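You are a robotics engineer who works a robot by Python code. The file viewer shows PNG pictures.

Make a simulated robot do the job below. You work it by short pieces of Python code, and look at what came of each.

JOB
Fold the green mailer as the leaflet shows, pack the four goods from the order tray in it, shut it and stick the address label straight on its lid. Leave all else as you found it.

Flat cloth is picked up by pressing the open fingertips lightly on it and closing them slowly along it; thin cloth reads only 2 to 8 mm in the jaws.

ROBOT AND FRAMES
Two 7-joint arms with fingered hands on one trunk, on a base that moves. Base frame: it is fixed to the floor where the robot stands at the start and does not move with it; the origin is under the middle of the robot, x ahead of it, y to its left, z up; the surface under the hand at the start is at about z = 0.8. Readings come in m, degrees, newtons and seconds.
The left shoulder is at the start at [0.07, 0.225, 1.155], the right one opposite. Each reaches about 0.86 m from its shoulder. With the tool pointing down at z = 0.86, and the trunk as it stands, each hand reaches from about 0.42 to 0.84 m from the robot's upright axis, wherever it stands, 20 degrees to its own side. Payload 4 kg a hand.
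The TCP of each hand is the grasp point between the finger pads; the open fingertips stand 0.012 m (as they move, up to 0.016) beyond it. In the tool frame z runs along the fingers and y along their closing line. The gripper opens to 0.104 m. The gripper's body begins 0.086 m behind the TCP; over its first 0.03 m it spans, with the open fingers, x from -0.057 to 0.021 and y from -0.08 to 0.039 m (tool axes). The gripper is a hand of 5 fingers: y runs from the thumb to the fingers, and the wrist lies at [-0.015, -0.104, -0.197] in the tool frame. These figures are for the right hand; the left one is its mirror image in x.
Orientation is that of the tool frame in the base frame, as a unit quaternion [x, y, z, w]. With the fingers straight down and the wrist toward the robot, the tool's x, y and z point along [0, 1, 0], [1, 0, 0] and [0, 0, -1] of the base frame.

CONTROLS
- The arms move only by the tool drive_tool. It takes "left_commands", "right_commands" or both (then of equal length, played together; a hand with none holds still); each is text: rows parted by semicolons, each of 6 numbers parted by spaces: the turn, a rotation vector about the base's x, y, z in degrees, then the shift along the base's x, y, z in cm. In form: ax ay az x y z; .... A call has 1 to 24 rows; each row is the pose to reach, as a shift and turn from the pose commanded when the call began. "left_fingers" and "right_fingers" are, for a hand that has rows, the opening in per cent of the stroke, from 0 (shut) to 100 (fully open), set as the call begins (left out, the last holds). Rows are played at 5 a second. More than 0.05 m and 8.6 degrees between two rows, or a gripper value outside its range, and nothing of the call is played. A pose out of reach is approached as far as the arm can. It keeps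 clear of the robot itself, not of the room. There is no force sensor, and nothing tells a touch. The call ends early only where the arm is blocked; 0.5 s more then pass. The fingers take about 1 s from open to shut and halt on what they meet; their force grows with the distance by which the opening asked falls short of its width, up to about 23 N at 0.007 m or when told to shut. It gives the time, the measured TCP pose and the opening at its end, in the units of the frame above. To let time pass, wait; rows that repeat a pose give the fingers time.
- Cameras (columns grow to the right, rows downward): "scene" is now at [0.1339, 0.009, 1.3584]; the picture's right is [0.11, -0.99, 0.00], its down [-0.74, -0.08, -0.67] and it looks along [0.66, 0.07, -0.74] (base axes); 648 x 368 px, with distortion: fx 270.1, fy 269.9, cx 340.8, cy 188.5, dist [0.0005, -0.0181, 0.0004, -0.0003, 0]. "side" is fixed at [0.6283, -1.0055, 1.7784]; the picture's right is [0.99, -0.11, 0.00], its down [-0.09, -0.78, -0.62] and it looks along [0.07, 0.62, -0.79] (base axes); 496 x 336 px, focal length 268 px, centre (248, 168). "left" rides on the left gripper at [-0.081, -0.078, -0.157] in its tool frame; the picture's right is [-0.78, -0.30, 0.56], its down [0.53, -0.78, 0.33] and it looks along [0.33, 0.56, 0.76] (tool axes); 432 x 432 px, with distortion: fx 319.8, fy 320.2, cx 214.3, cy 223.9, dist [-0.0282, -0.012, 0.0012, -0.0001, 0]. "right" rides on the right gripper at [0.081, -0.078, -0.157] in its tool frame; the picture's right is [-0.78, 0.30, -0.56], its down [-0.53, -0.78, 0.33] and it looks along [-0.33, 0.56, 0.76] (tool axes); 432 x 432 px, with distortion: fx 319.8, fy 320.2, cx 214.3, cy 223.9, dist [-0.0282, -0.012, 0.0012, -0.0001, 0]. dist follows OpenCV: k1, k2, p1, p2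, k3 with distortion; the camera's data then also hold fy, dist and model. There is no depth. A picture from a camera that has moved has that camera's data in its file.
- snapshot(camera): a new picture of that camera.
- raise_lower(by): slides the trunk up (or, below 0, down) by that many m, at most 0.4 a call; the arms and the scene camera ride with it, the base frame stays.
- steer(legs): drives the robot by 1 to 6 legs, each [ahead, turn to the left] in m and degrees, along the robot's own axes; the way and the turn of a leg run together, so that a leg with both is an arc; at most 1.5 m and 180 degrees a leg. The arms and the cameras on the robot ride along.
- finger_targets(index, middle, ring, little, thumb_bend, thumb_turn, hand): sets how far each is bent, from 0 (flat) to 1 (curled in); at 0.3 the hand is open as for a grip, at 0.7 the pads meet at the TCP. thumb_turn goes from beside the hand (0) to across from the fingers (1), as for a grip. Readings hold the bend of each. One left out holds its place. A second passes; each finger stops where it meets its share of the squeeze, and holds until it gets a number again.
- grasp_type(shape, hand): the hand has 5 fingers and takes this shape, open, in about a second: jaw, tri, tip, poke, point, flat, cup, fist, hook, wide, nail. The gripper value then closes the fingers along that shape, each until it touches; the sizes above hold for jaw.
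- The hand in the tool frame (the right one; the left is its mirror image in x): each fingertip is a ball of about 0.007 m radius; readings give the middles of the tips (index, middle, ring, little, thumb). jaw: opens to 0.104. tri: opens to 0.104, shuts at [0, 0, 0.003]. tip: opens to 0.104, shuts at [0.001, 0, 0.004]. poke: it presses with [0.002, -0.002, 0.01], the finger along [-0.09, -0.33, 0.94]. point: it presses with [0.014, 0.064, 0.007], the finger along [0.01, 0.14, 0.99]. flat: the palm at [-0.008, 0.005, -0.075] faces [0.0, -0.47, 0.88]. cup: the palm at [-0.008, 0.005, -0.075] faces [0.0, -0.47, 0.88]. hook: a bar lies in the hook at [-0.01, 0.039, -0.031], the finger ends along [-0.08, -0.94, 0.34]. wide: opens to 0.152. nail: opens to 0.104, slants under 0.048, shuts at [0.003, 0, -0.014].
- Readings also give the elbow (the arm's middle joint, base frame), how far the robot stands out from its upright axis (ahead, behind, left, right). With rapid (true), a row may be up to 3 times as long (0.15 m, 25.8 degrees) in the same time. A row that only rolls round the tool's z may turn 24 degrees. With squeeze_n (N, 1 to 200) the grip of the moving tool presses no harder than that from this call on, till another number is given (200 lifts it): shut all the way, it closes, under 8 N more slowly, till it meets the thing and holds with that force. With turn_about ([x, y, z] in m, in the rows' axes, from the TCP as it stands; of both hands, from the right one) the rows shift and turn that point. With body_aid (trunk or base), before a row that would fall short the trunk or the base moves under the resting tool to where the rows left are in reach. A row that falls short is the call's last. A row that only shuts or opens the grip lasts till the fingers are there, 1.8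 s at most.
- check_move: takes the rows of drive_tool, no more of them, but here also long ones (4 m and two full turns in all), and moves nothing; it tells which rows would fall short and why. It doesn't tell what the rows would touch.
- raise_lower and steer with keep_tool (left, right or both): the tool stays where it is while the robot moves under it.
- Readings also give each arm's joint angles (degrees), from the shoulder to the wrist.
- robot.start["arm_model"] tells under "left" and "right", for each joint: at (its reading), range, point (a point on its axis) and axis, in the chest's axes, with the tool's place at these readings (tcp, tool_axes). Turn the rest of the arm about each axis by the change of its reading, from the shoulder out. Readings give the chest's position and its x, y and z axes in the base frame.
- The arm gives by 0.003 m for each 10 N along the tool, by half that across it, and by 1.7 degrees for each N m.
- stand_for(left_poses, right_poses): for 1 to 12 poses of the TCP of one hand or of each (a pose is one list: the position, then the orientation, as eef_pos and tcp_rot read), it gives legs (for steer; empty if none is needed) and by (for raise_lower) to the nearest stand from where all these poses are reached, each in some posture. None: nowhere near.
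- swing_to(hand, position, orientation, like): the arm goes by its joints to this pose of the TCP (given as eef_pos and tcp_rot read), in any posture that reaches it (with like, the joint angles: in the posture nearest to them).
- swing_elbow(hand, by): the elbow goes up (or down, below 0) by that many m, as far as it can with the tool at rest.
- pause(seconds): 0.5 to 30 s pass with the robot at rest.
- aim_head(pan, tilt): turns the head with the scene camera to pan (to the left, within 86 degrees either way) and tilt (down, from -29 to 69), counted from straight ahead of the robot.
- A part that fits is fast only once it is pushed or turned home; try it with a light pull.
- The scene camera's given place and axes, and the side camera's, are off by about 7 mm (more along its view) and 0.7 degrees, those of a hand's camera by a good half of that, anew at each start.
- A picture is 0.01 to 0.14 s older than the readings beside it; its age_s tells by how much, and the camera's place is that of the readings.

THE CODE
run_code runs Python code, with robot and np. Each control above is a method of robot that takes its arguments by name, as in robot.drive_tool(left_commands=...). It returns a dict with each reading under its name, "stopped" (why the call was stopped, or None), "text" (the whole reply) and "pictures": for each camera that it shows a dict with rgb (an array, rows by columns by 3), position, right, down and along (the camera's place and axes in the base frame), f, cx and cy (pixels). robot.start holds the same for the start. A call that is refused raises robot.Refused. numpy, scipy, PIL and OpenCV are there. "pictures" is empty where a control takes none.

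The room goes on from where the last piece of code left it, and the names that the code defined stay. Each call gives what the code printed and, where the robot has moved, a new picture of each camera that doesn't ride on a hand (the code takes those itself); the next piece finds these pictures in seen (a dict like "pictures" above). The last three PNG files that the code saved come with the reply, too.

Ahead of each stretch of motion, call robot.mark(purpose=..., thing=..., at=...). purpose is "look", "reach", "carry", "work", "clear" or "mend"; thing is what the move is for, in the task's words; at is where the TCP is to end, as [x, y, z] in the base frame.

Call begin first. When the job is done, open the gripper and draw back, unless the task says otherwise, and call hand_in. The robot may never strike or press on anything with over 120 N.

Request:
begin()

```text
The code runs in /workdir/runs/start0.
clock: 0.0
left_eef_pos: [0.4874, 0.3668, 1.0222]
left_tcp_rot: [0.707, 0.707, -0.001, 0.001]
left_width: 0.1038
left_shape: jaw
left_bend: [0.3, 0.3, 0.3, 0.3, 0.3, 0.97]
left_fingertips: [[-0.0056, 0.058, 0.0032], [0.0112, 0.0585, 0.0039], [0.0285, 0.06, -0.0006], [0.0434, 0.0578, -0.0193], [0.0007, -0.0594, 0.0018]]
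left_joint angles: [32.7, 53.3, 0.2, 119.6, 55.4, -103.5, 23.9]
left_elbow: [0.1923, 0.4891, 1.0011]
right_eef_pos: [0.5038, -0.0657, 1.0961]
right_tcp_rot: [0.707, 0.707, 0.0, 0.0]
right_width: 0.1037
right_shape: jaw
right_bend: [0.3, 0.3, 0.3, 0.3, 0.3, 0.97]
right_fingertips: [[0.0059, 0.0576, 0.0029], [-0.0114, 0.0596, 0.0033], [-0.0288, 0.0591, 0.0003], [-0.0433, 0.0571, -0.0195], [-0.0001, -0.0588, 0.002]]
right_joint angles: [86.6, 25.9, -59.7, 113.2, 59.0, -111.1, 71.6]
right_elbow: [0.3745, -0.3527, 1.1482]
trunk travel left (down, up): [-0.65, 0.29]
robot x, y, heading: [-0.0034, -0.0012, -0.0]
stands out: [0.581, 0.27, 0.569, 0.427]
chest position: [0.0006, 0.0002, 1.1547]
chest axes: [[1.0, 0.0, -0.0002], [0.0, 1.0, -0.0001], [0.0002, 0.0001, 1.0]]
head pan, tilt: [6.0, 48.1]
at 0 s; pictures: scene, side
```

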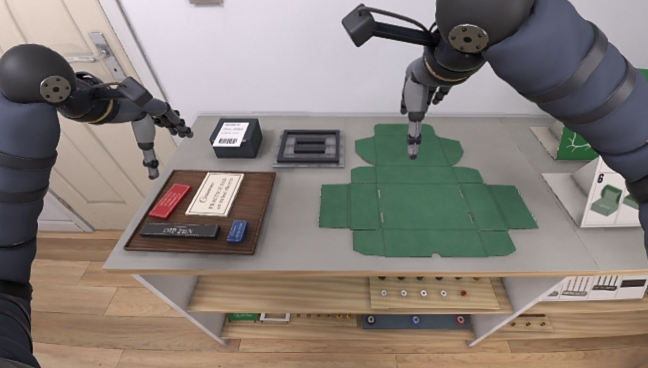

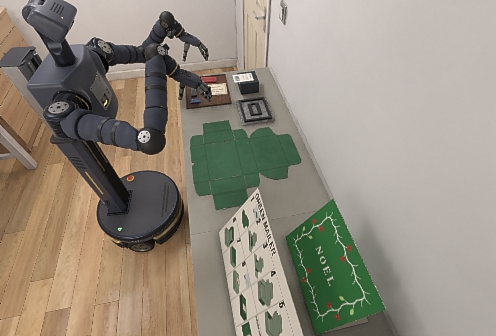

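```python
from PIL import Image
import cv2, os
print(os.getcwd())
print(robot.start.keys())
def save(rgb,name,scale=1,box=None):
    im=Image.fromarray(np.asarray(rgb).astype(np.uint8))
    if box: im=im.crop(box)
    if scale!=1: im=im.resize((int(im.width*scale),int(im.height*scale)),Image.LANCZOS)
    im.save(name)
P=robot.start['pictures']
for k,v in P.items(): print(k,{a:b for a,b in v.items() if a!='rgb'})
save(P['scene']['rgb'],'scene0.png',2.5)
save(P['side']['rgb'],'side0.png',3)
r=robot.snapshot(camera='right')
print(r.keys()); 
save(r['pictures']['right']['rgb'],'right0.png',2)
print(robot.start['arm_model'])
```

```text
/workdir/runs/start0
dict_keys(['stopped', 'text', 'clock', 'left_eef_pos', 'left_tcp_rot', 'left_width', 'left_shape', 'left_bend', 'left_fingertips', 'left_joint angles', 'left_elbow', 'right_eef_pos', 'right_tcp_rot', 'right_width', 'right_shape', 'right_bend', 'right_fingertips', 'right_joint angles', 'right_elbow', 'trunk travel left (down, up)', 'robot x, y, heading', 'stands out', 'chest position', 'chest axes', 'head pan, tilt', 'pictures', 'arm_model'])
scene {'position': array([0.1339, 0.009 , 1.3584]), 'right': array([ 1.051e-01, -9.945e-01,  1.000e-04]), 'down': array([-0.7408, -0.0783, -0.6671]), 'along': array([ 0.6635,  0.07  , -0.7449]), 'f': 270.1, 'cx': 340.8, 'cy': 188.5, 'fy': 269.9, 'dist': array([ 0.0005, -0.0181,  0.0004, -0.0003,  0.    ]), 'model': 'radial', 'age_s': 0.093}
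right {'position': array([0.4281, 0.0146, 1.2548]), 'right': array([ 0.2966, -0.7762,  0.5563]), 'down': array([-0.7766, -0.5352, -0.3324]), 'along': array([ 0.5557, -0.3334, -0.7616]), 'f': 319.8, 'cx': 214.3, 'cy': 223.9, 'fy': 320.2, 'dist': array([-0.0282, -0.012 ,  0.0012, -0.0001,  0.    ]), 'model': 'radial', 'age_s': 0.111}
left {'position': array([0.4112, 0.2859, 1.1805]), 'right': array([-0.2962, -0.7756, -0.5575]), 'down': array([-0.7761,  0.5356, -0.3329]), 'along': array([ 0.5567,  0.334 , -0.7605]), 'f': 319.8, 'cx': 214.3, 'cy': 223.9, 'fy': 320.2, 'dist': array([-0.0282, -0.012 ,  0.0012, -0.0001,  0.    ]), 'model': 'radial', 'age_s': 0.12}
side {'position': array([ 0.6283, -1.0055,  1.7784]), 'right': array([ 0.9939, -0.1105,  0.    ]), 'down': array([-0.0868, -0.7807, -0.6189]), 'along': array([ 0.0684,  0.6151, -0.7855]), 'f': 267.5, 'cx': 248.0, 'cy': 168.0, 'age_s': 0.113}
dict_keys(['stopped', 'text', 'taken', 'pictures'])
{'left': {'at': [32.73, 53.35, 0.24, 119.63, 55.39, -103.46, 23.94], 'range': [[-66.0, 170.0], [-23.0, 147.0], [-147.0, 147.0], [2.0, 144.0], [-164.0, 164.0], [-115.0, 115.0], [-172.0, 172.0]], 'point': [[0.0698, 0.1549, 0.0001], [0.0698, 0.2249, 0.0001], [0.1018, 0.3043, -0.0496], [0.1931, 0.4897, -0.1547], [0.2636, 0.4645, -0.0865], [0.3837, 0.3813, 0.0654], [0.4168, 0.3813, 0.0215]], 'axis': [[0.0, -1.0, -0.0001], [0.8411, -0.0001, 0.5409], [-0.3229, -0.8023, 0.502], [0.4375, -0.5969, -0.6726], [-0.5698, 0.3946, -0.7208], [-0.3241, -0.914, -0.2441], [-0.6018, 0.0001, 0.7986]], 'slides': [False, False, False, False, False, False, False], 'tcp': [0.4881, 0.3663, -0.1318], 'tool_axes': [[0.0, 1.0, -0.0001], [1.0, 0.0, 0.0], [0.0, -0.0001, -1.0]]}, 'right': {'at': [86.61, 25.87, -59.65, 113.22, 59.04, -111.07, 71.63], 'range': [[-66.0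, 170.0], [-23.0, 147.0], [-147.0, 147.0], [2.0, 144.0], [-164.0, 164.0], [-115.0, 115.0], [-172.0, 172.0]], 'point': [[0.0698, -0.1551, 0.0001], [0.0698, -0.2251, 0.0001], [0.1587, -0.2683, -0.0052], [0.3743, -0.3536, -0.0078], [0.3959, -0.2677, 0.041], [0.3999, -0.081, 0.1389], [0.4329, -0.081, 0.0949]], 'axis': [[0.0, -1.0, -0.0001], [-0.059, 0.0001, -0.9983], [0.8982, -0.4364, -0.0531], [-0.1692, -0.4547, 0.8744], [0.0188, 0.8856, 0.4642], [0.7579, -0.3154, 0.571], [0.6017, 0.0, -0.7987]], 'slides': [False, False, False, False, False, False, False], 'tcp': [0.5043, -0.066, -0.0584], 'tool_axes': [[0.0002, 1.0, 0.0001], [1.0, -0.0002, -0.0001], [-0.0001, 0.0001, -1.0]]}}
at 0 s; pictures: scene0.png, side0.png, right0.png
```

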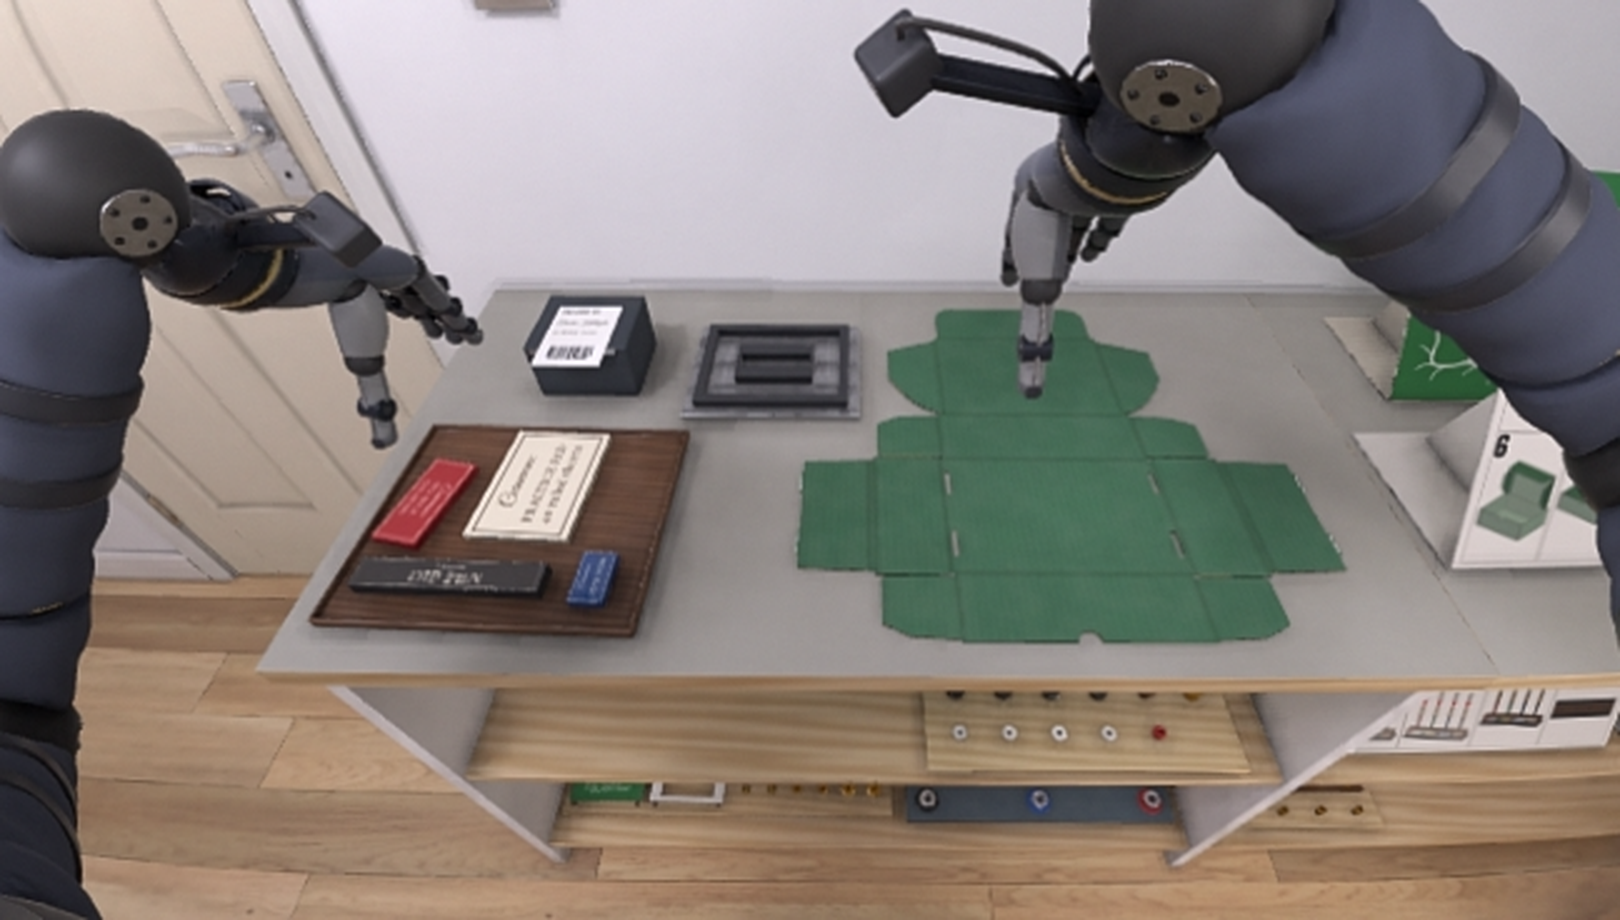

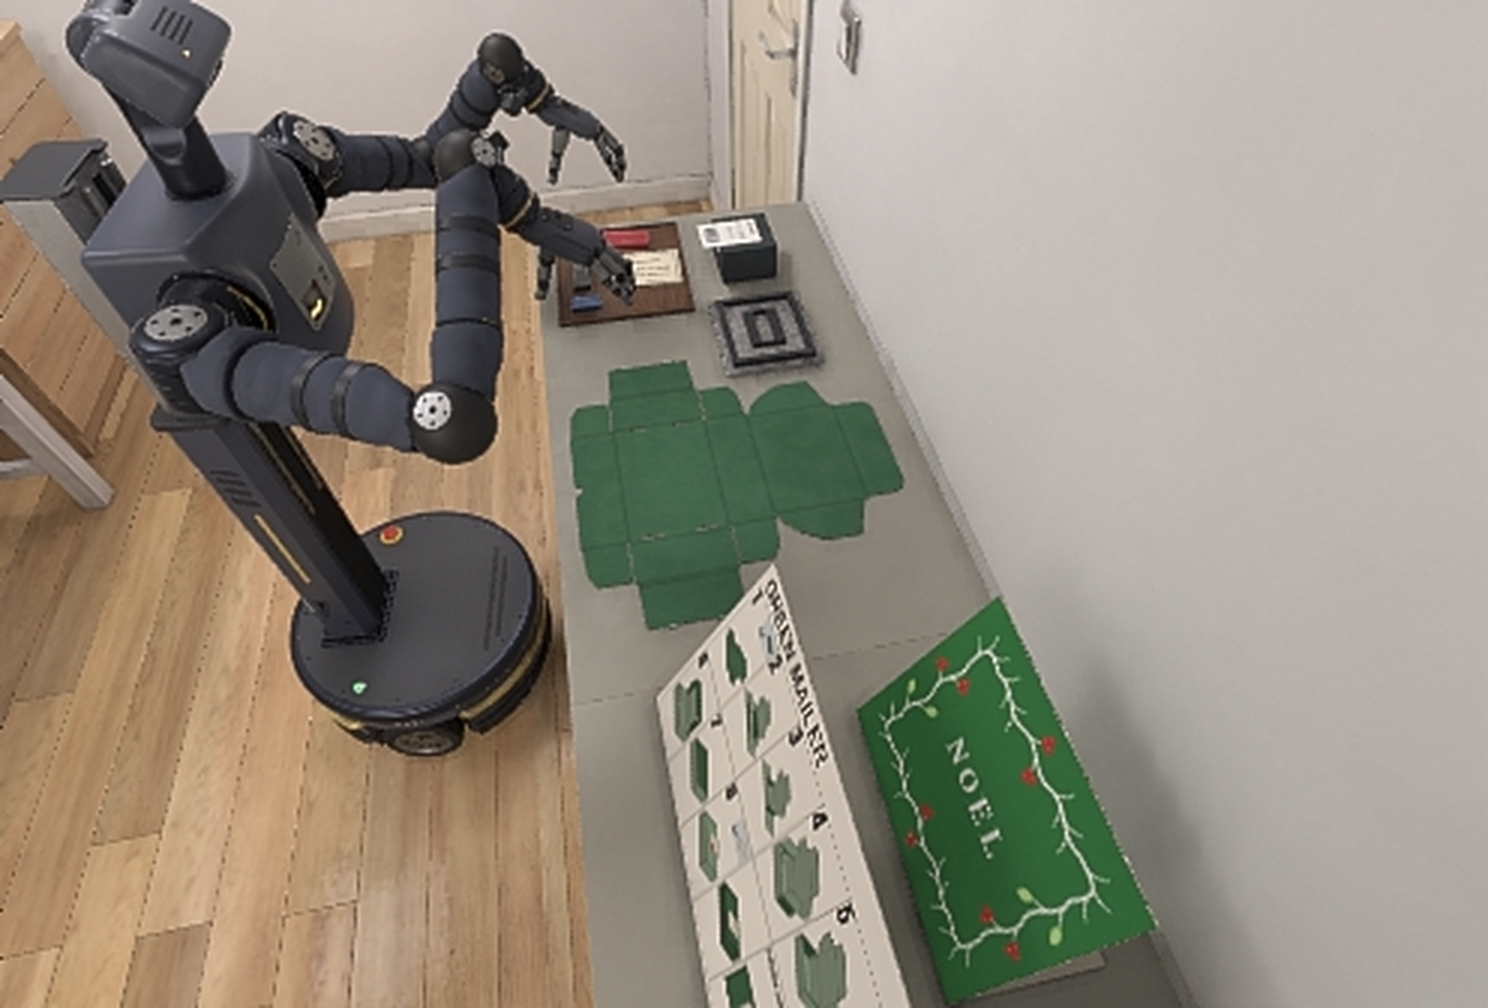

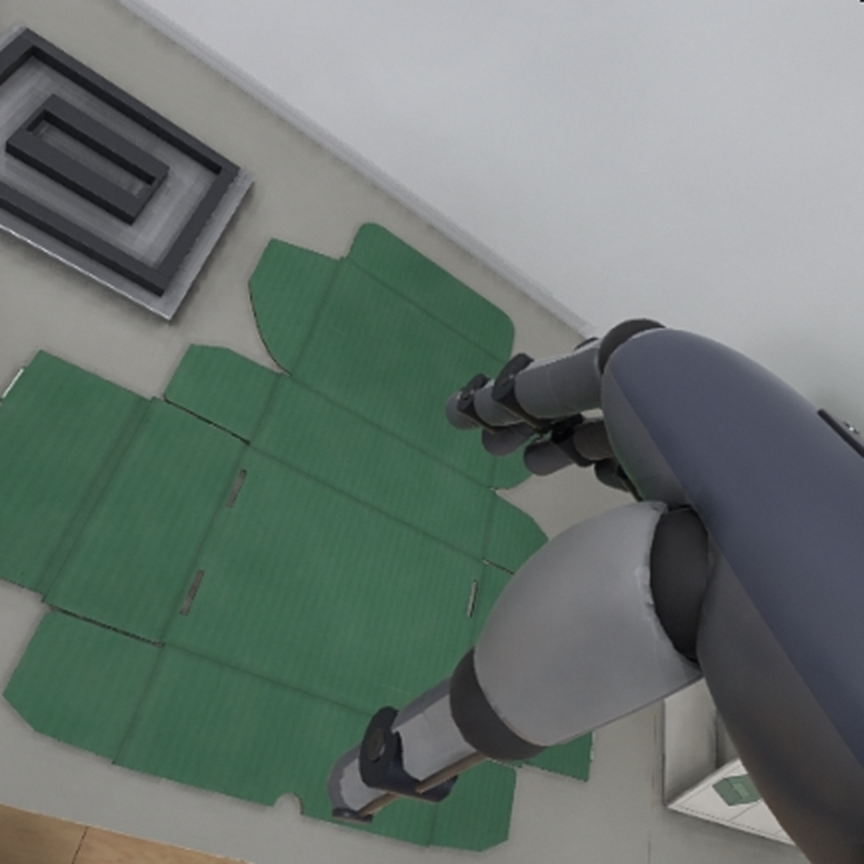

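```python
save(P['side']['rgb'],'a.png',7,(200,175,340,336))
save(P['left']['rgb'],'b.png',2.5)
save(P['scene']['rgb'],'c.png',5,(110,100,360,270))
print(robot.start['text'])
```

```text
clock: 0.0
left_eef_pos: [0.4874, 0.3668, 1.0222]
left_tcp_rot: [0.707, 0.707, -0.001, 0.001]
left_width: 0.1038
left_shape: jaw
left_bend: [0.3, 0.3, 0.3, 0.3, 0.3, 0.97]
left_fingertips: [[-0.0056, 0.058, 0.0032], [0.0112, 0.0585, 0.0039], [0.0285, 0.06, -0.0006], [0.0434, 0.0578, -0.0193], [0.0007, -0.0594, 0.0018]]
left_joint angles: [32.7, 53.3, 0.2, 119.6, 55.4, -103.5, 23.9]
left_elbow: [0.1923, 0.4891, 1.0011]
right_eef_pos: [0.5038, -0.0657, 1.0961]
right_tcp_rot: [0.707, 0.707, 0.0, 0.0]
right_width: 0.1037
right_shape: jaw
right_bend: [0.3, 0.3, 0.3, 0.3, 0.3, 0.97]
right_fingertips: [[0.0059, 0.0576, 0.0029], [-0.0114, 0.0596, 0.0033], [-0.0288, 0.0591, 0.0003], [-0.0433, 0.0571, -0.0195], [-0.0001, -0.0588, 0.002]]
right_joint angles: [86.6, 25.9, -59.7, 113.2, 59.0, -111.1, 71.6]
right_elbow: [0.3745, -0.3527, 1.1482]
trunk travel left (down, up): [-0.65, 0.29]
robot x, y, heading: [-0.0034, -0.0012, -0.0]
stands out: [0.581, 0.27, 0.569, 0.427]
chest position: [0.0006, 0.0002, 1.1547]
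chest axes: [[1.0, 0.0, -0.0002], [0.0, 1.0, -0.0001], [0.0002, 0.0001, 1.0]]
head pan, tilt: [6.0, 48.1]
at 0 s; pictures: a.png, b.png, c.png
```

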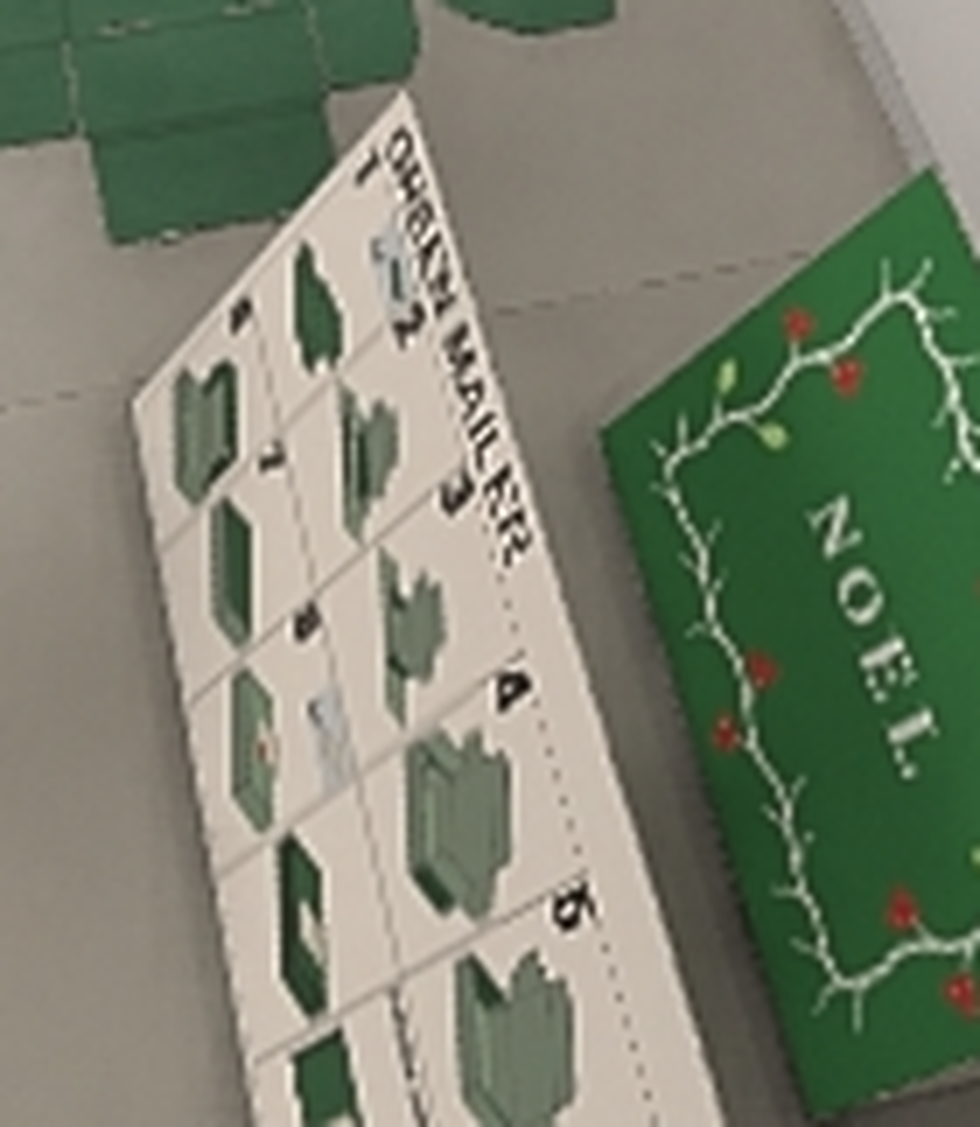

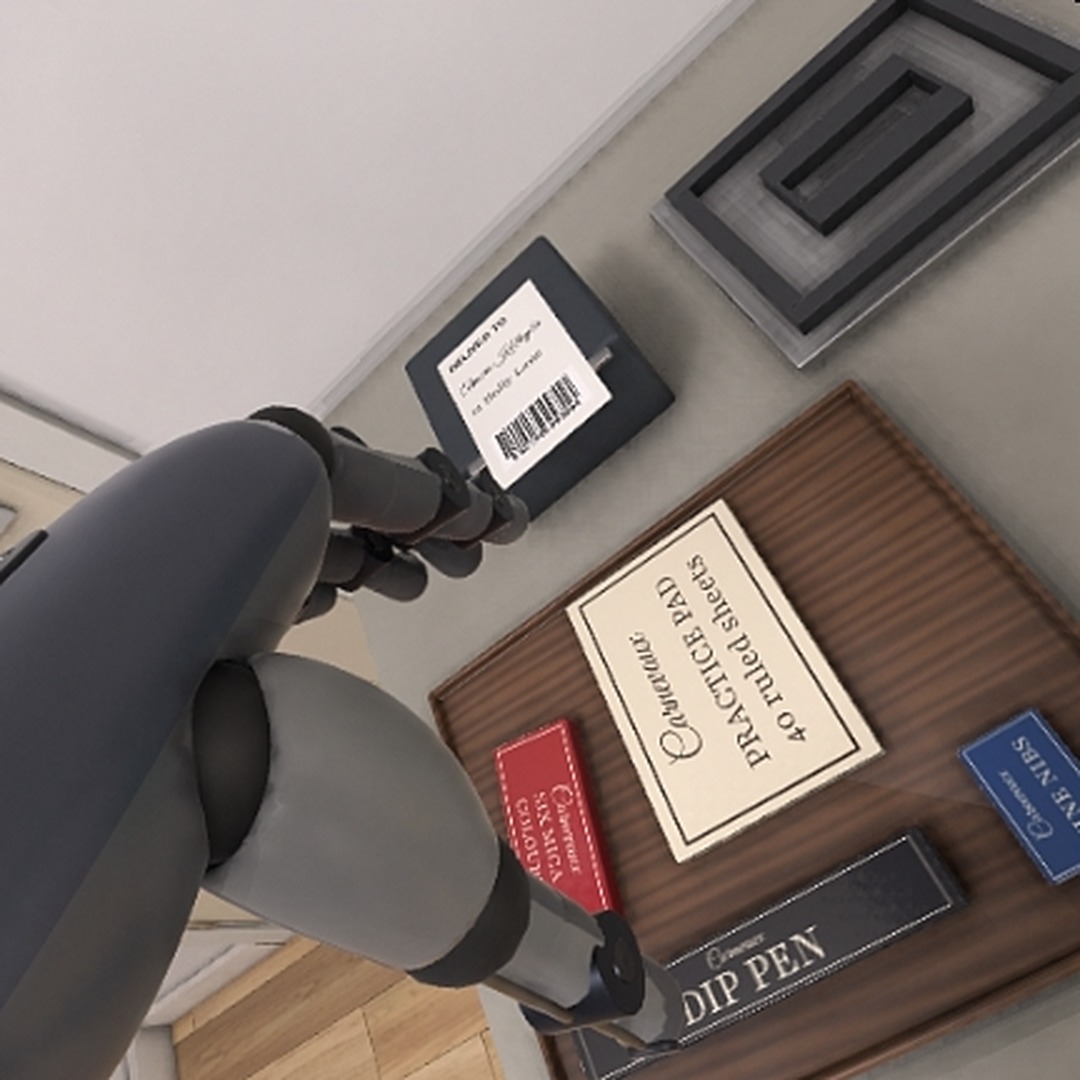

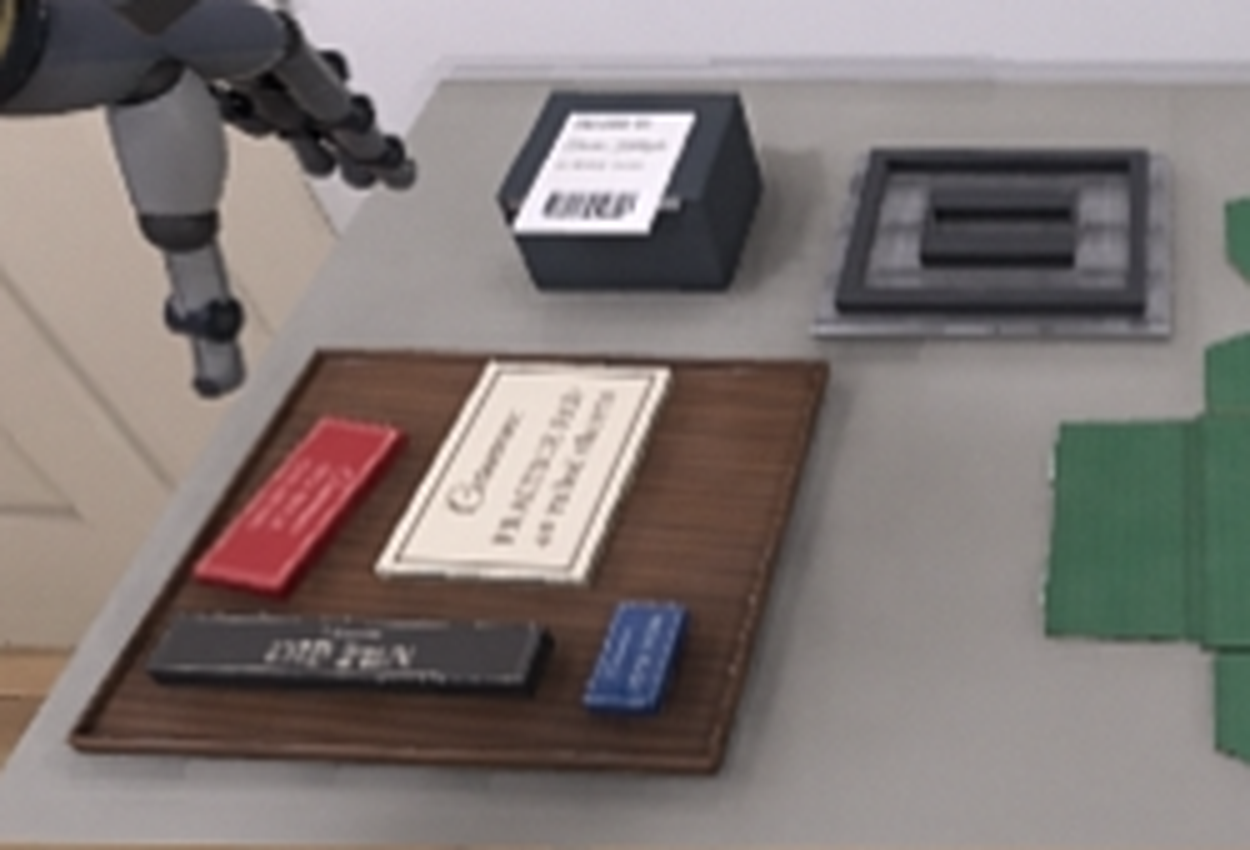

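```python
from scipy.spatial.transform import Rotation as R, Slerp
def K(p): return np.array([[p['f'],0,p['cx']],[0,p.get('fy',p['f']),p['cy']],[0,0,1.]])
def D(p): return np.array(p.get('dist',np.zeros(5)),float)
def Rc(p): return np.array([p['right'],p['down'],p['along']],float).T
def ray(p,uv):
    n=cv2.undistortPoints(np.array([[uv]],float),K(p),D(p))[0,0]
    d=Rc(p)@np.array([n[0],n[1],1.]); return np.array(p['position'],float),d/np.linalg.norm(d)
def onz(p,uv,z):
    o,d=ray(p,uv); return o+d*(z-o[2])/d[2]
def proj(p,X):
    X=np.atleast_2d(np.array(X,float)); c=(X-np.array(p['position']))@Rc(p)
    return cv2.projectPoints(c,np.zeros(3),np.zeros(3),K(p),D(p))[0][:,0]
def tri(obs):
    A=np.zeros((3,3));b=np.zeros(3)
    for p,uv in obs:
        o,d=ray(p,uv);M=np.eye(3)-np.outer(d,d);A+=M;b+=M@o
    X=np.linalg.solve(A,b)
    return X,[np.round(proj(p,X)[0]-uv,1) for p,uv in obs]
np.set_printoptions(precision=4,suppress=True,linewidth=160)
S,SD,RT,LF=P['scene'],P['side'],P['right'],P['left']
print('leaf bl',tri([(S,(1453/2.5,567/2.5)),(SD,(657/3,695/3))]))
# mailer corners
print(tri([(S,(805/2.5,462/2.5)),(SD,(686/3,360/3)),(RT,(40/2,351/2))]))
print(tri([(S,(1345/2.5,569/2.5)),(SD,(648/3,630/3)),(RT,(588/2,781/2))]))
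print(tri([(S,(962/2.5,641/2.5)),(RT,(113/2,765/2))]))
print(tri([(S,(950/2.5,576/2.5)),(RT,(163/2,644/2))]))
print(tri([(S,(940/2.5,458/2.5)),(RT,(249/2,442/2))]))
print(tri([(S,(888/2.5,351/2.5)),(RT,(272/2,239/2))]))
def ortho(p,z,x0,x1,y0,y1,res=0.001):
    xs=np.arange(x1,x0,-res); ys=np.arange(y1,y0,-res)
    Y,X=np.meshgrid(ys,xs); pts=np.stack([X.ravel(),Y.ravel(),np.full(X.size,z)],1)
    uv=proj(p,pts).reshape(X.shape+(2,)).astype(np.float32)
    return cv2.remap(np.asarray(p['rgb']),uv[...,0],uv[...,1],cv2.INTER_CUBIC)
def grid(im,x0,x1,y0,y1,res,step=0.05):
    im=im.copy()
    for x in np.arange(np.ceil(x0/step)*step,x1,step):
        r=int(round((x1-x)/res)); cv2.line(im,(0,r),(12,r),(255,0,0),1); cv2.putText(im,'%.2f'%x,(14,r+4),0,0.4,(255,0,0),1)
        for y in np.arange(np.ceil(y0/step)*step,y1,step):
            c=int(round((y1-y)/res)); cv2.drawMarker(im,(c,r),(255,0,0),0,5,1)
    for y in np.arange(np.ceil(y0/step)*step,y1,step):
        c=int(round((y1-y)/res)); cv2.putText(im,'%.2f'%y,(c-15,12),0,0.4,(255,0,0),1)
    return im
b=(0.3,0.95,-0.6,0.65)
save(grid(ortho(S,0.8,*b),*b,0.001),'a.png')
save(grid(ortho(SD,0.8,*b),*b,0.001),'b.png')
save(grid(ortho(RT,0.8,*b),*b,0.001),'c.png')
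```

```text
leaf bl (array([ 0.5652, -0.5444,  0.8031]), [array([-0.1, -0.2]), array([-0.1,  0.1])])
(array([0.6467, 0.1157, 0.7893]), [array([0.5, 0.7]), array([ 0.1, -0.2]), array([-0.1, -0.8])])
(array([ 0.5562, -0.4434,  0.7985]), [array([ 2.1, -0.3]), array([-0.2, -0.1]), array([-2.3, -1.5])])
(array([ 0.434 , -0.0617,  0.8054]), [array([ 1.4, -0.1]), array([-2.5, -0.7])])
(array([ 0.5074, -0.0529,  0.7979]), [array([ 2. , -0.2]), array([-3.6, -1.1])])
(array([ 0.6702, -0.0385,  0.7918]), [array([ 0.9, -0.1]), array([-1.5, -0.6])])
(array([0.8648, 0.0358, 0.7873]), [array([0.4, 0. ]), array([-0.7, -0.5])])
at 0 s; pictures: a.png, b.png, c.png
```

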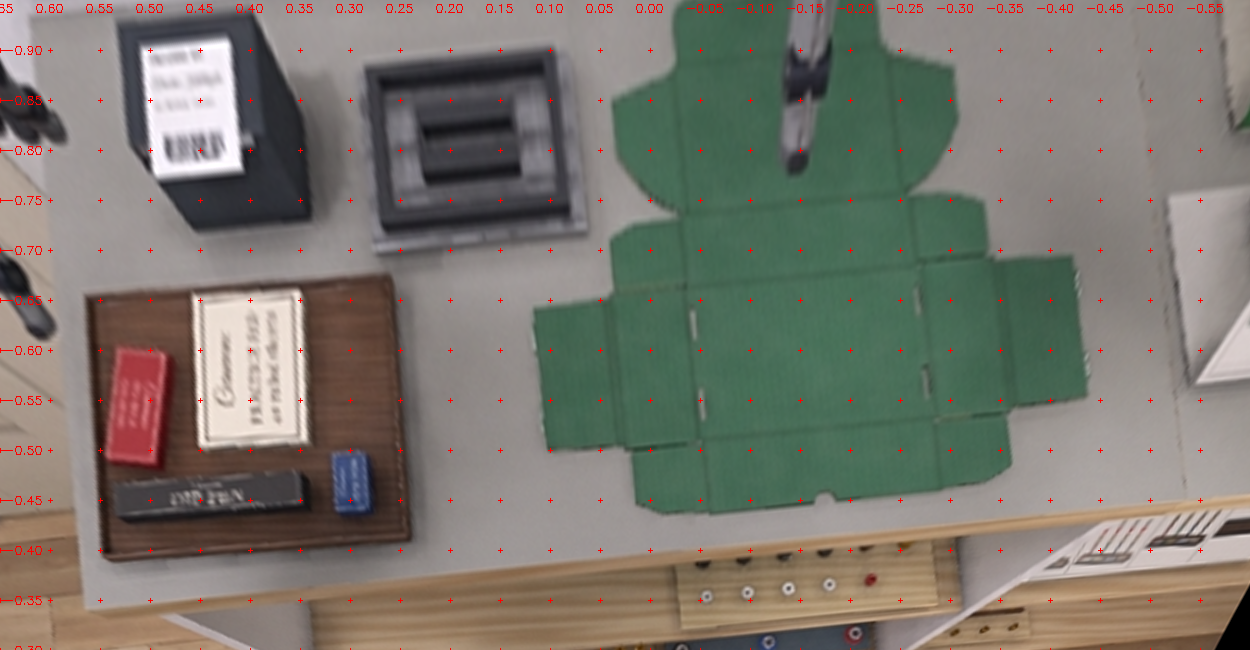

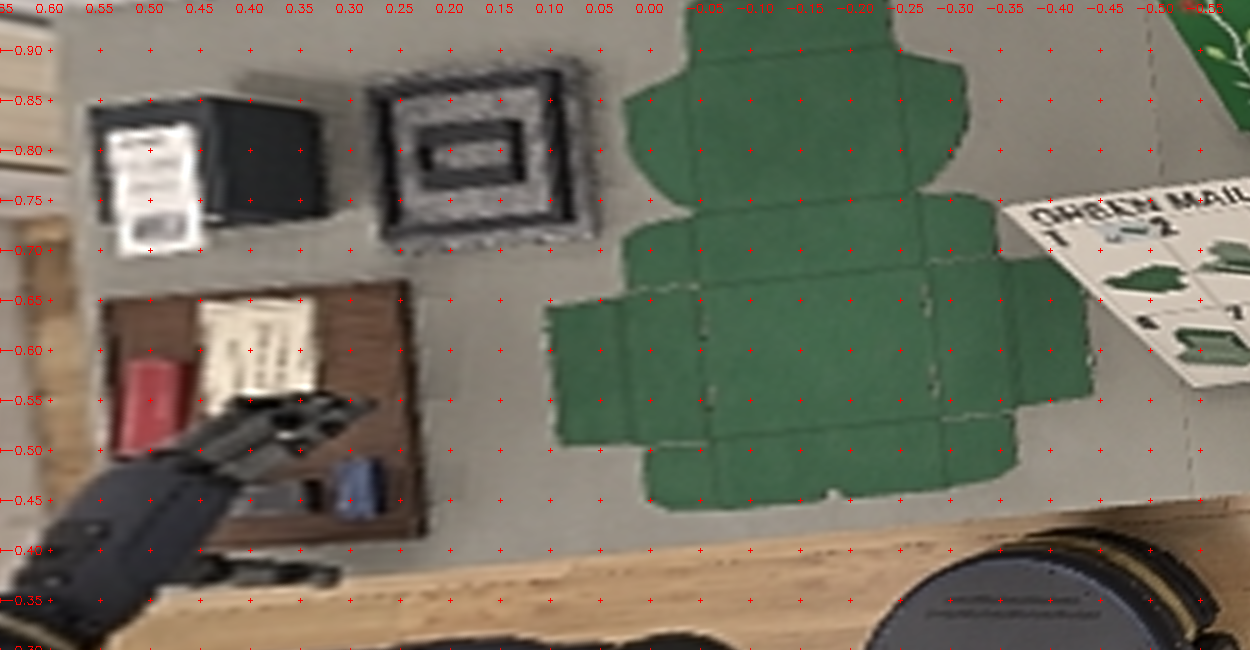

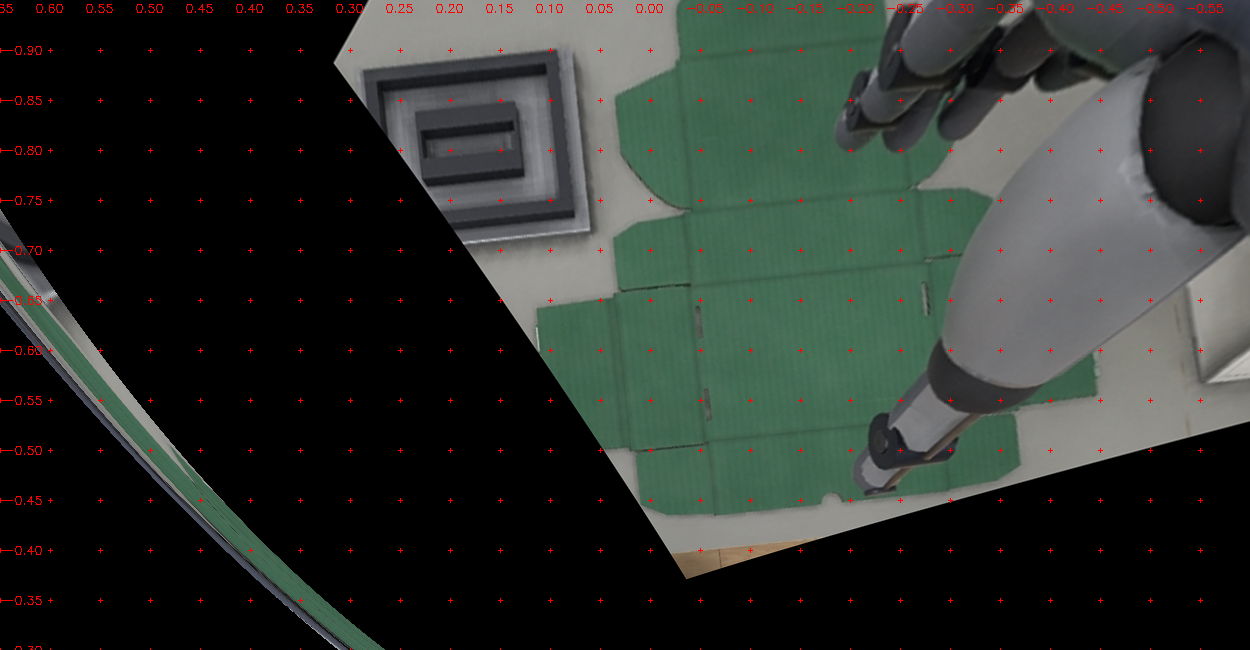

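```python
o1,d1=ray(S,(1453/2.5,567/2.5)); o2,d2=ray(S,(1503/2.5,392/2.5)); n=np.cross(d1,d2)
o,d=ray(SD,(774/3,563/3)); TL=o+d*((o1-o)@n)/(d@n); BL=np.array([0.565,-0.544,0.803]); print(TL)
bb=onz(SD,(706/3,1005/3),0.803); print(bb)
u=(bb-BL)/np.linalg.norm(bb-BL); nn=np.cross(u,TL-BL); nn/=np.linalg.norm(nn); print(u,nn)
def onpl(p,uv,P0,n):
    o,d=ray(p,uv); return o+d*((P0-o)@n)/(d@n)
for uv in [(200+165/7,175+550/7),(200+190/7,175+700/7),(200+218/7,175+880/7),(200+250/7,175+1065/7)]:
    print((onpl(SD,uv,BL,nn)-BL)@u)
R0=R.from_quat([0.7071068,0.7071068,0,0])
CAM={'right':(np.array([0.081,-0.078,-0.157]),None),'left':(np.array([-0.081,-0.078,-0.157]),None)}
for h,p in (('right',RT),('left',LF)):
    Rt=R.from_quat(robot.start[h+'_tcp_rot']); 
    CAM[h]=(Rt.inv().apply(p['position']-np.array(robot.start[h+'_eef_pos'])),Rt.inv().as_matrix()@Rc(p))
print(CAM)
def campose(h,pos,rot):
    p=dict(P[h]); M=rot.as_matrix()@CAM[h][1]
    p['position']=np.array(pos)+rot.apply(CAM[h][0]); p['right'],p['down'],p['along']=M.T; return p
L=0.52
cs=np.array([BL,BL+u*L,TL+u*L,TL])
ims=[]
for pos,yaw,pit,rl in [((0.36,-0.72,1.0),-25,40,0),((0.34,-0.70,0.98),-30,35,-20),((0.36,-0.62,1.0),-40,30,-20),((0.36,-0.66,1.02),-35,30,0)]:
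    rot=R.from_euler('z',yaw,degrees=True)*R.from_euler('y',-pit,degrees=True)*R.from_euler('x',rl,degrees=True)*R0
    p=campose('right',pos,rot); im=RT['rgb'].copy(); uv=proj(p,cs); cv2.polylines(im,[uv.astype(np.int32)],True,(255,0,0),2); ims.append(im); print(p['position'])
save(np.hstack(ims),'a.png')
```

```text
[ 0.7139 -0.5279  1.0614]
[ 0.601  -0.8948  0.803 ]
[ 0.1019 -0.9948  0.    ] [-0.8607 -0.0882  0.5014]
0.09305370180791706
0.1713514914285636
0.2552734305328453
0.33330912067138285
{'right': (array([ 0.0803, -0.0757, -0.1587]), array([[-0.7762, -0.5352, -0.3334],
       [ 0.2966, -0.7766,  0.5557],
       [-0.5563,  0.3324,  0.7616]])), 'left': (array([-0.0813, -0.0762, -0.1581]), array([[-0.774 ,  0.5365,  0.3362],
       [-0.2962, -0.7761,  0.5567],
       [ 0.5597,  0.3314,  0.7596]]))}
[ 0.2489 -0.5796  1.0729]
[ 0.2907 -0.5217  1.0362]
[ 0.3466 -0.4394  1.0675]
[ 0.2874 -0.5111  1.1196]
at 0 s; pictures: a.png
```

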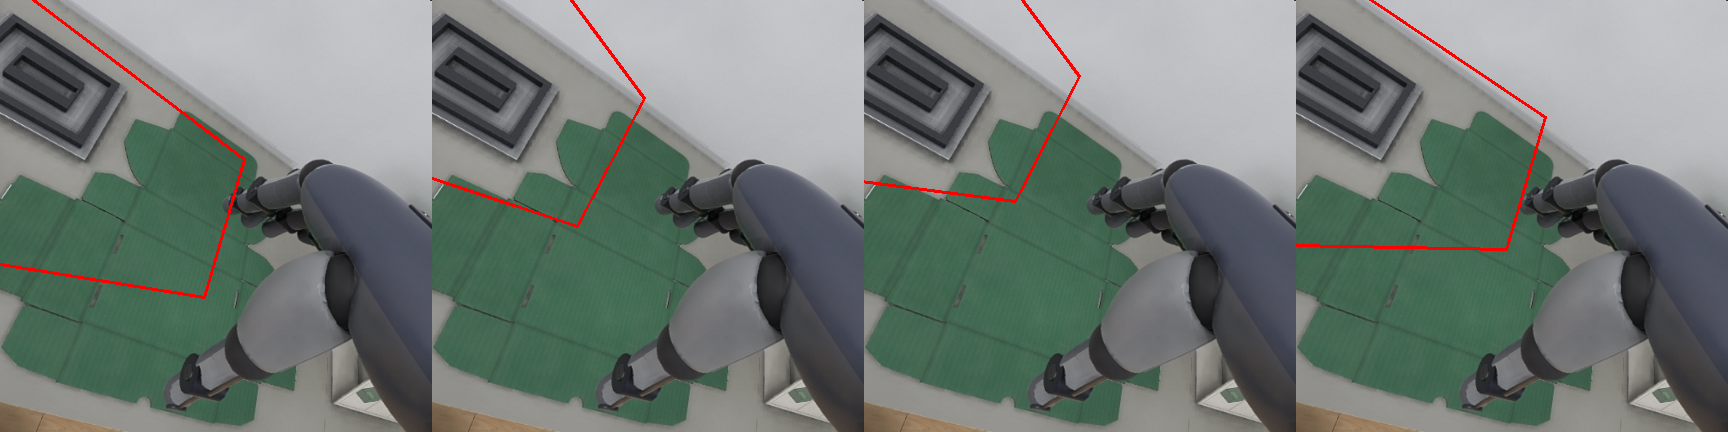

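```python
L=0.425
cs=np.array([BL,BL+u*L,TL+u*L,TL])
ims=[]
C=[((0.38,-0.70,1.03),-5,42,0),((0.38,-0.66,1.03),-12,42,0),((0.38,-0.62,1.05),-15,40,0),((0.40,-0.72,1.03),-3,42,0)]
for pos,yaw,pit,rl in C:
    rot=R.from_euler('z',yaw,degrees=True)*R.from_euler('y',-pit,degrees=True)*R.from_euler('x',rl,degrees=True)*R0
    p=campose('right',pos,rot); im=RT['rgb'].copy(); uv=proj(p,cs); cv2.polylines(im,[uv.astype(np.int32)],True,(255,0,0),2); ims.append(im); print(p['position'])
save(np.hstack(ims),'a.png')
# motion helpers
CUR={h:(np.array(robot.start[h+'_eef_pos']),R.from_quat(robot.start[h+'_tcp_rot'])) for h in ('left','right')}
def interp(p0,r0,wps,ds=0.04,da=7.5):
    out=[]
    for w in wps:
        p1,r1=np.array(w[0],float),w[1]
        n=w[2] if len(w)>2 else None
        ang=np.degrees((r1*r0.inv()).magnitude())
        m=int(max(1,np.ceil(np.linalg.norm(p1-p0)/ds-1e-6),np.ceil(ang/da-1e-6)))
        n=max(n,m) if n else m
        rv=(r1*r0.inv()).as_rotvec()
        for i in range(1,n+1): out.append((p0+(p1-p0)*i/n,R.from_rotvec(rv*i/n)*r0))
        p0,r0=p1,r1
    return out
def rows(h,poses):
    p0,r0=CUR[h]
    return '; '.join(' '.join('%.3f'%v for v in list((r*r0.inv()).as_rotvec(degrees=True))+list((p-p0)*100)) for p,r in poses)
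pos,yaw,pit,rl=C[1]
rot=R.from_euler('z',yaw,degrees=True)*R.from_euler('y',-pit,degrees=True)*R0
ps=interp(*CUR['right'],[(pos,rot)],ds=0.048)
print(robot.check_move(right_commands=rows('right',ps))['text'])
```

```text
[ 0.2252 -0.6058  1.0973]
[ 0.2378 -0.5477  1.0973]
[ 0.2462 -0.501   1.1229]
[ 0.242  -0.6313  1.0973]
every row is in reach
right fingertips at the last pose, as now bent (base frame): [[0.426, -0.664, 1.067], [0.424, -0.681, 1.067], [0.418, -0.697, 1.07], [0.401, -0.708, 1.083], [0.339, -0.651, 0.989]]
at 0 s; pictures: scene, side, a.png
```

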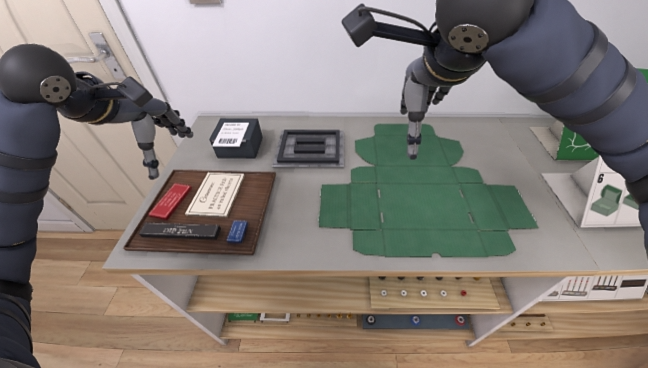

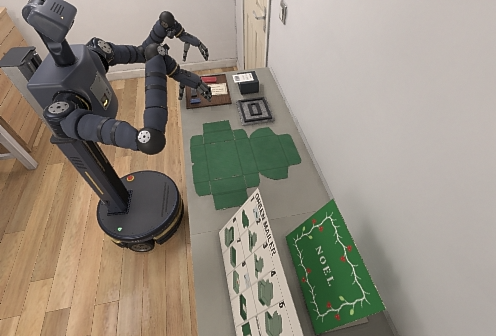

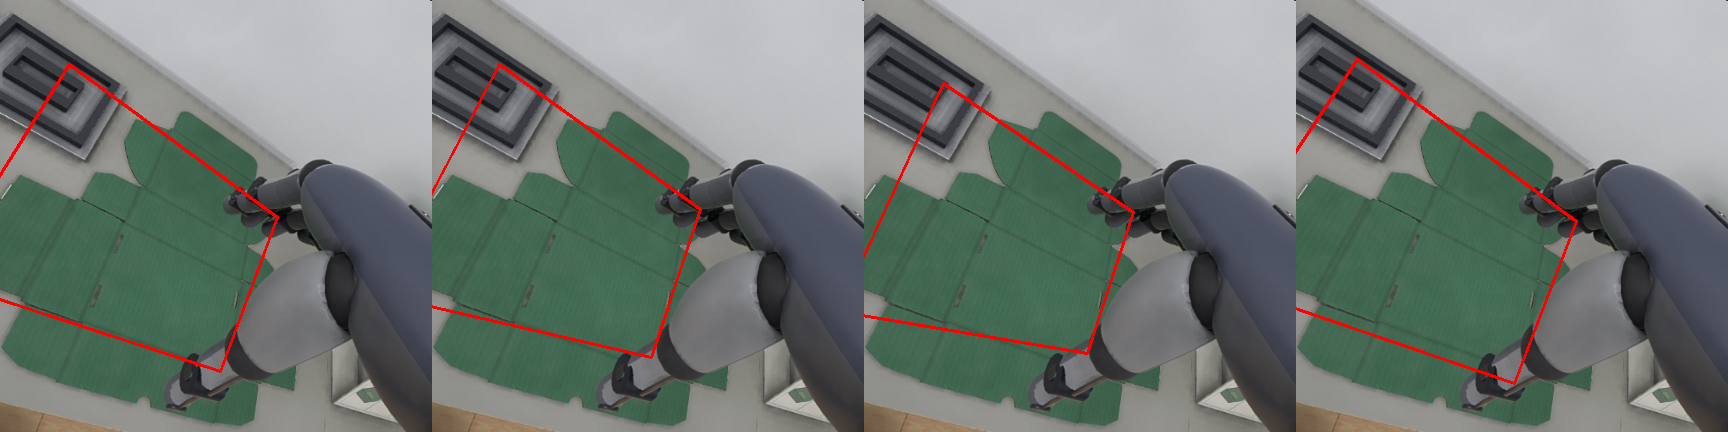

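```python
LAST={}
def show(r,keys=('eef_pos','tcp_rot','width')):
    print('t',r.get('clock'),'stopped',r.get('stopped'))
    for h in ('left','right'):
        if h+'_eef_pos' in r:
            e=np.array(r[h+'_eef_pos'])-CUR[h][0]; ea=(R.from_quat(r[h+'_tcp_rot'])*CUR[h][1].inv()).as_rotvec(degrees=True)
            print(' ',h,np.array(r[h+'_eef_pos']),'err mm',np.round(e*1000,1),'deg',np.round(ea,1),'w',r[h+'_width'],'q',r[h+'_joint angles'])
def play(L=None,Rr=None,lf=None,rf=None,quiet=False,**kw):
    global LAST
    n=max(len(L or []),len(Rr or []))
    if L: L=list(L)+[L[-1]]*(n-len(L))
    if Rr: Rr=list(Rr)+[Rr[-1]]*(n-len(Rr))
    k=int(np.ceil(n/24)); sz=int(np.ceil(n/k))
    for i in range(0,n,sz):
        a=dict(kw)
        if L:
            a['left_commands']=rows('left',L[i:i+sz])
            if lf is not None and i==0: a['left_fingers']=lf
        if Rr:
            a['right_commands']=rows('right',Rr[i:i+sz])
            if rf is not None and i==0: a['right_fingers']=rf
        r=robot.drive_tool(**a); LAST=r
        if L: CUR['left']=L[i:i+sz][-1]
        if Rr: CUR['right']=Rr[i:i+sz][-1]
        if r['stopped']:
            print('STOPPED',r['text']); break
    if not quiet: show(r)
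    return r
def snap(c): return robot.snapshot(camera=c)['pictures'][c]
pos=(0.40,-0.63,1.04); rot=R.from_euler('z',-14,degrees=True)*R.from_euler('y',-37,degrees=True)*R0
robot.mark(purpose='look',thing='leaflet',at=list(pos))
r=play(Rr=interp(*CUR['right'],[(pos,rot)],ds=0.048))
pl=snap('right')
save(pl['rgb'],'a.png',2)
v=(TL-BL)/np.linalg.norm(TL-BL); v=v-u*(v@u)
def planeview(p,O,u,v,W,H,res):
    a,b_=np.meshgrid(np.arange(-0.02,W,res),np.arange(H,-0.02,-res))
    pts=O+a[...,None]*u+b_[...,None]*v
    uv=proj(p,pts.reshape(-1,3)).reshape(a.shape+(2,)).astype(np.float32)
    return cv2.remap(np.asarray(p['rgb']),uv[...,0],uv[...,1],cv2.INTER_LANCZOS4)
save(planeview(pl,BL,u,v,0.46,0.32,0.0003),'b.png')
```

```text
t 3.2 stopped None
  left [0.4876 0.367  1.0218] err mm [ 0.2  0.2 -0.4] deg [0. 0. 0.] w 0.1038 q [32.3, 53.4, 0.3, 119.7, 55.3, -103.1, 23.9]
  right [ 0.402  -0.631   1.0399] err mm [ 2.  -1.  -0.1] deg [ 0.1 -0.2  0.1] w 0.1032 q [71.8, 123.5, -86.5, 111.2, 52.7, -1.9, 42.9]
at 3 s; pictures: scene, side, a.png, b.png
```

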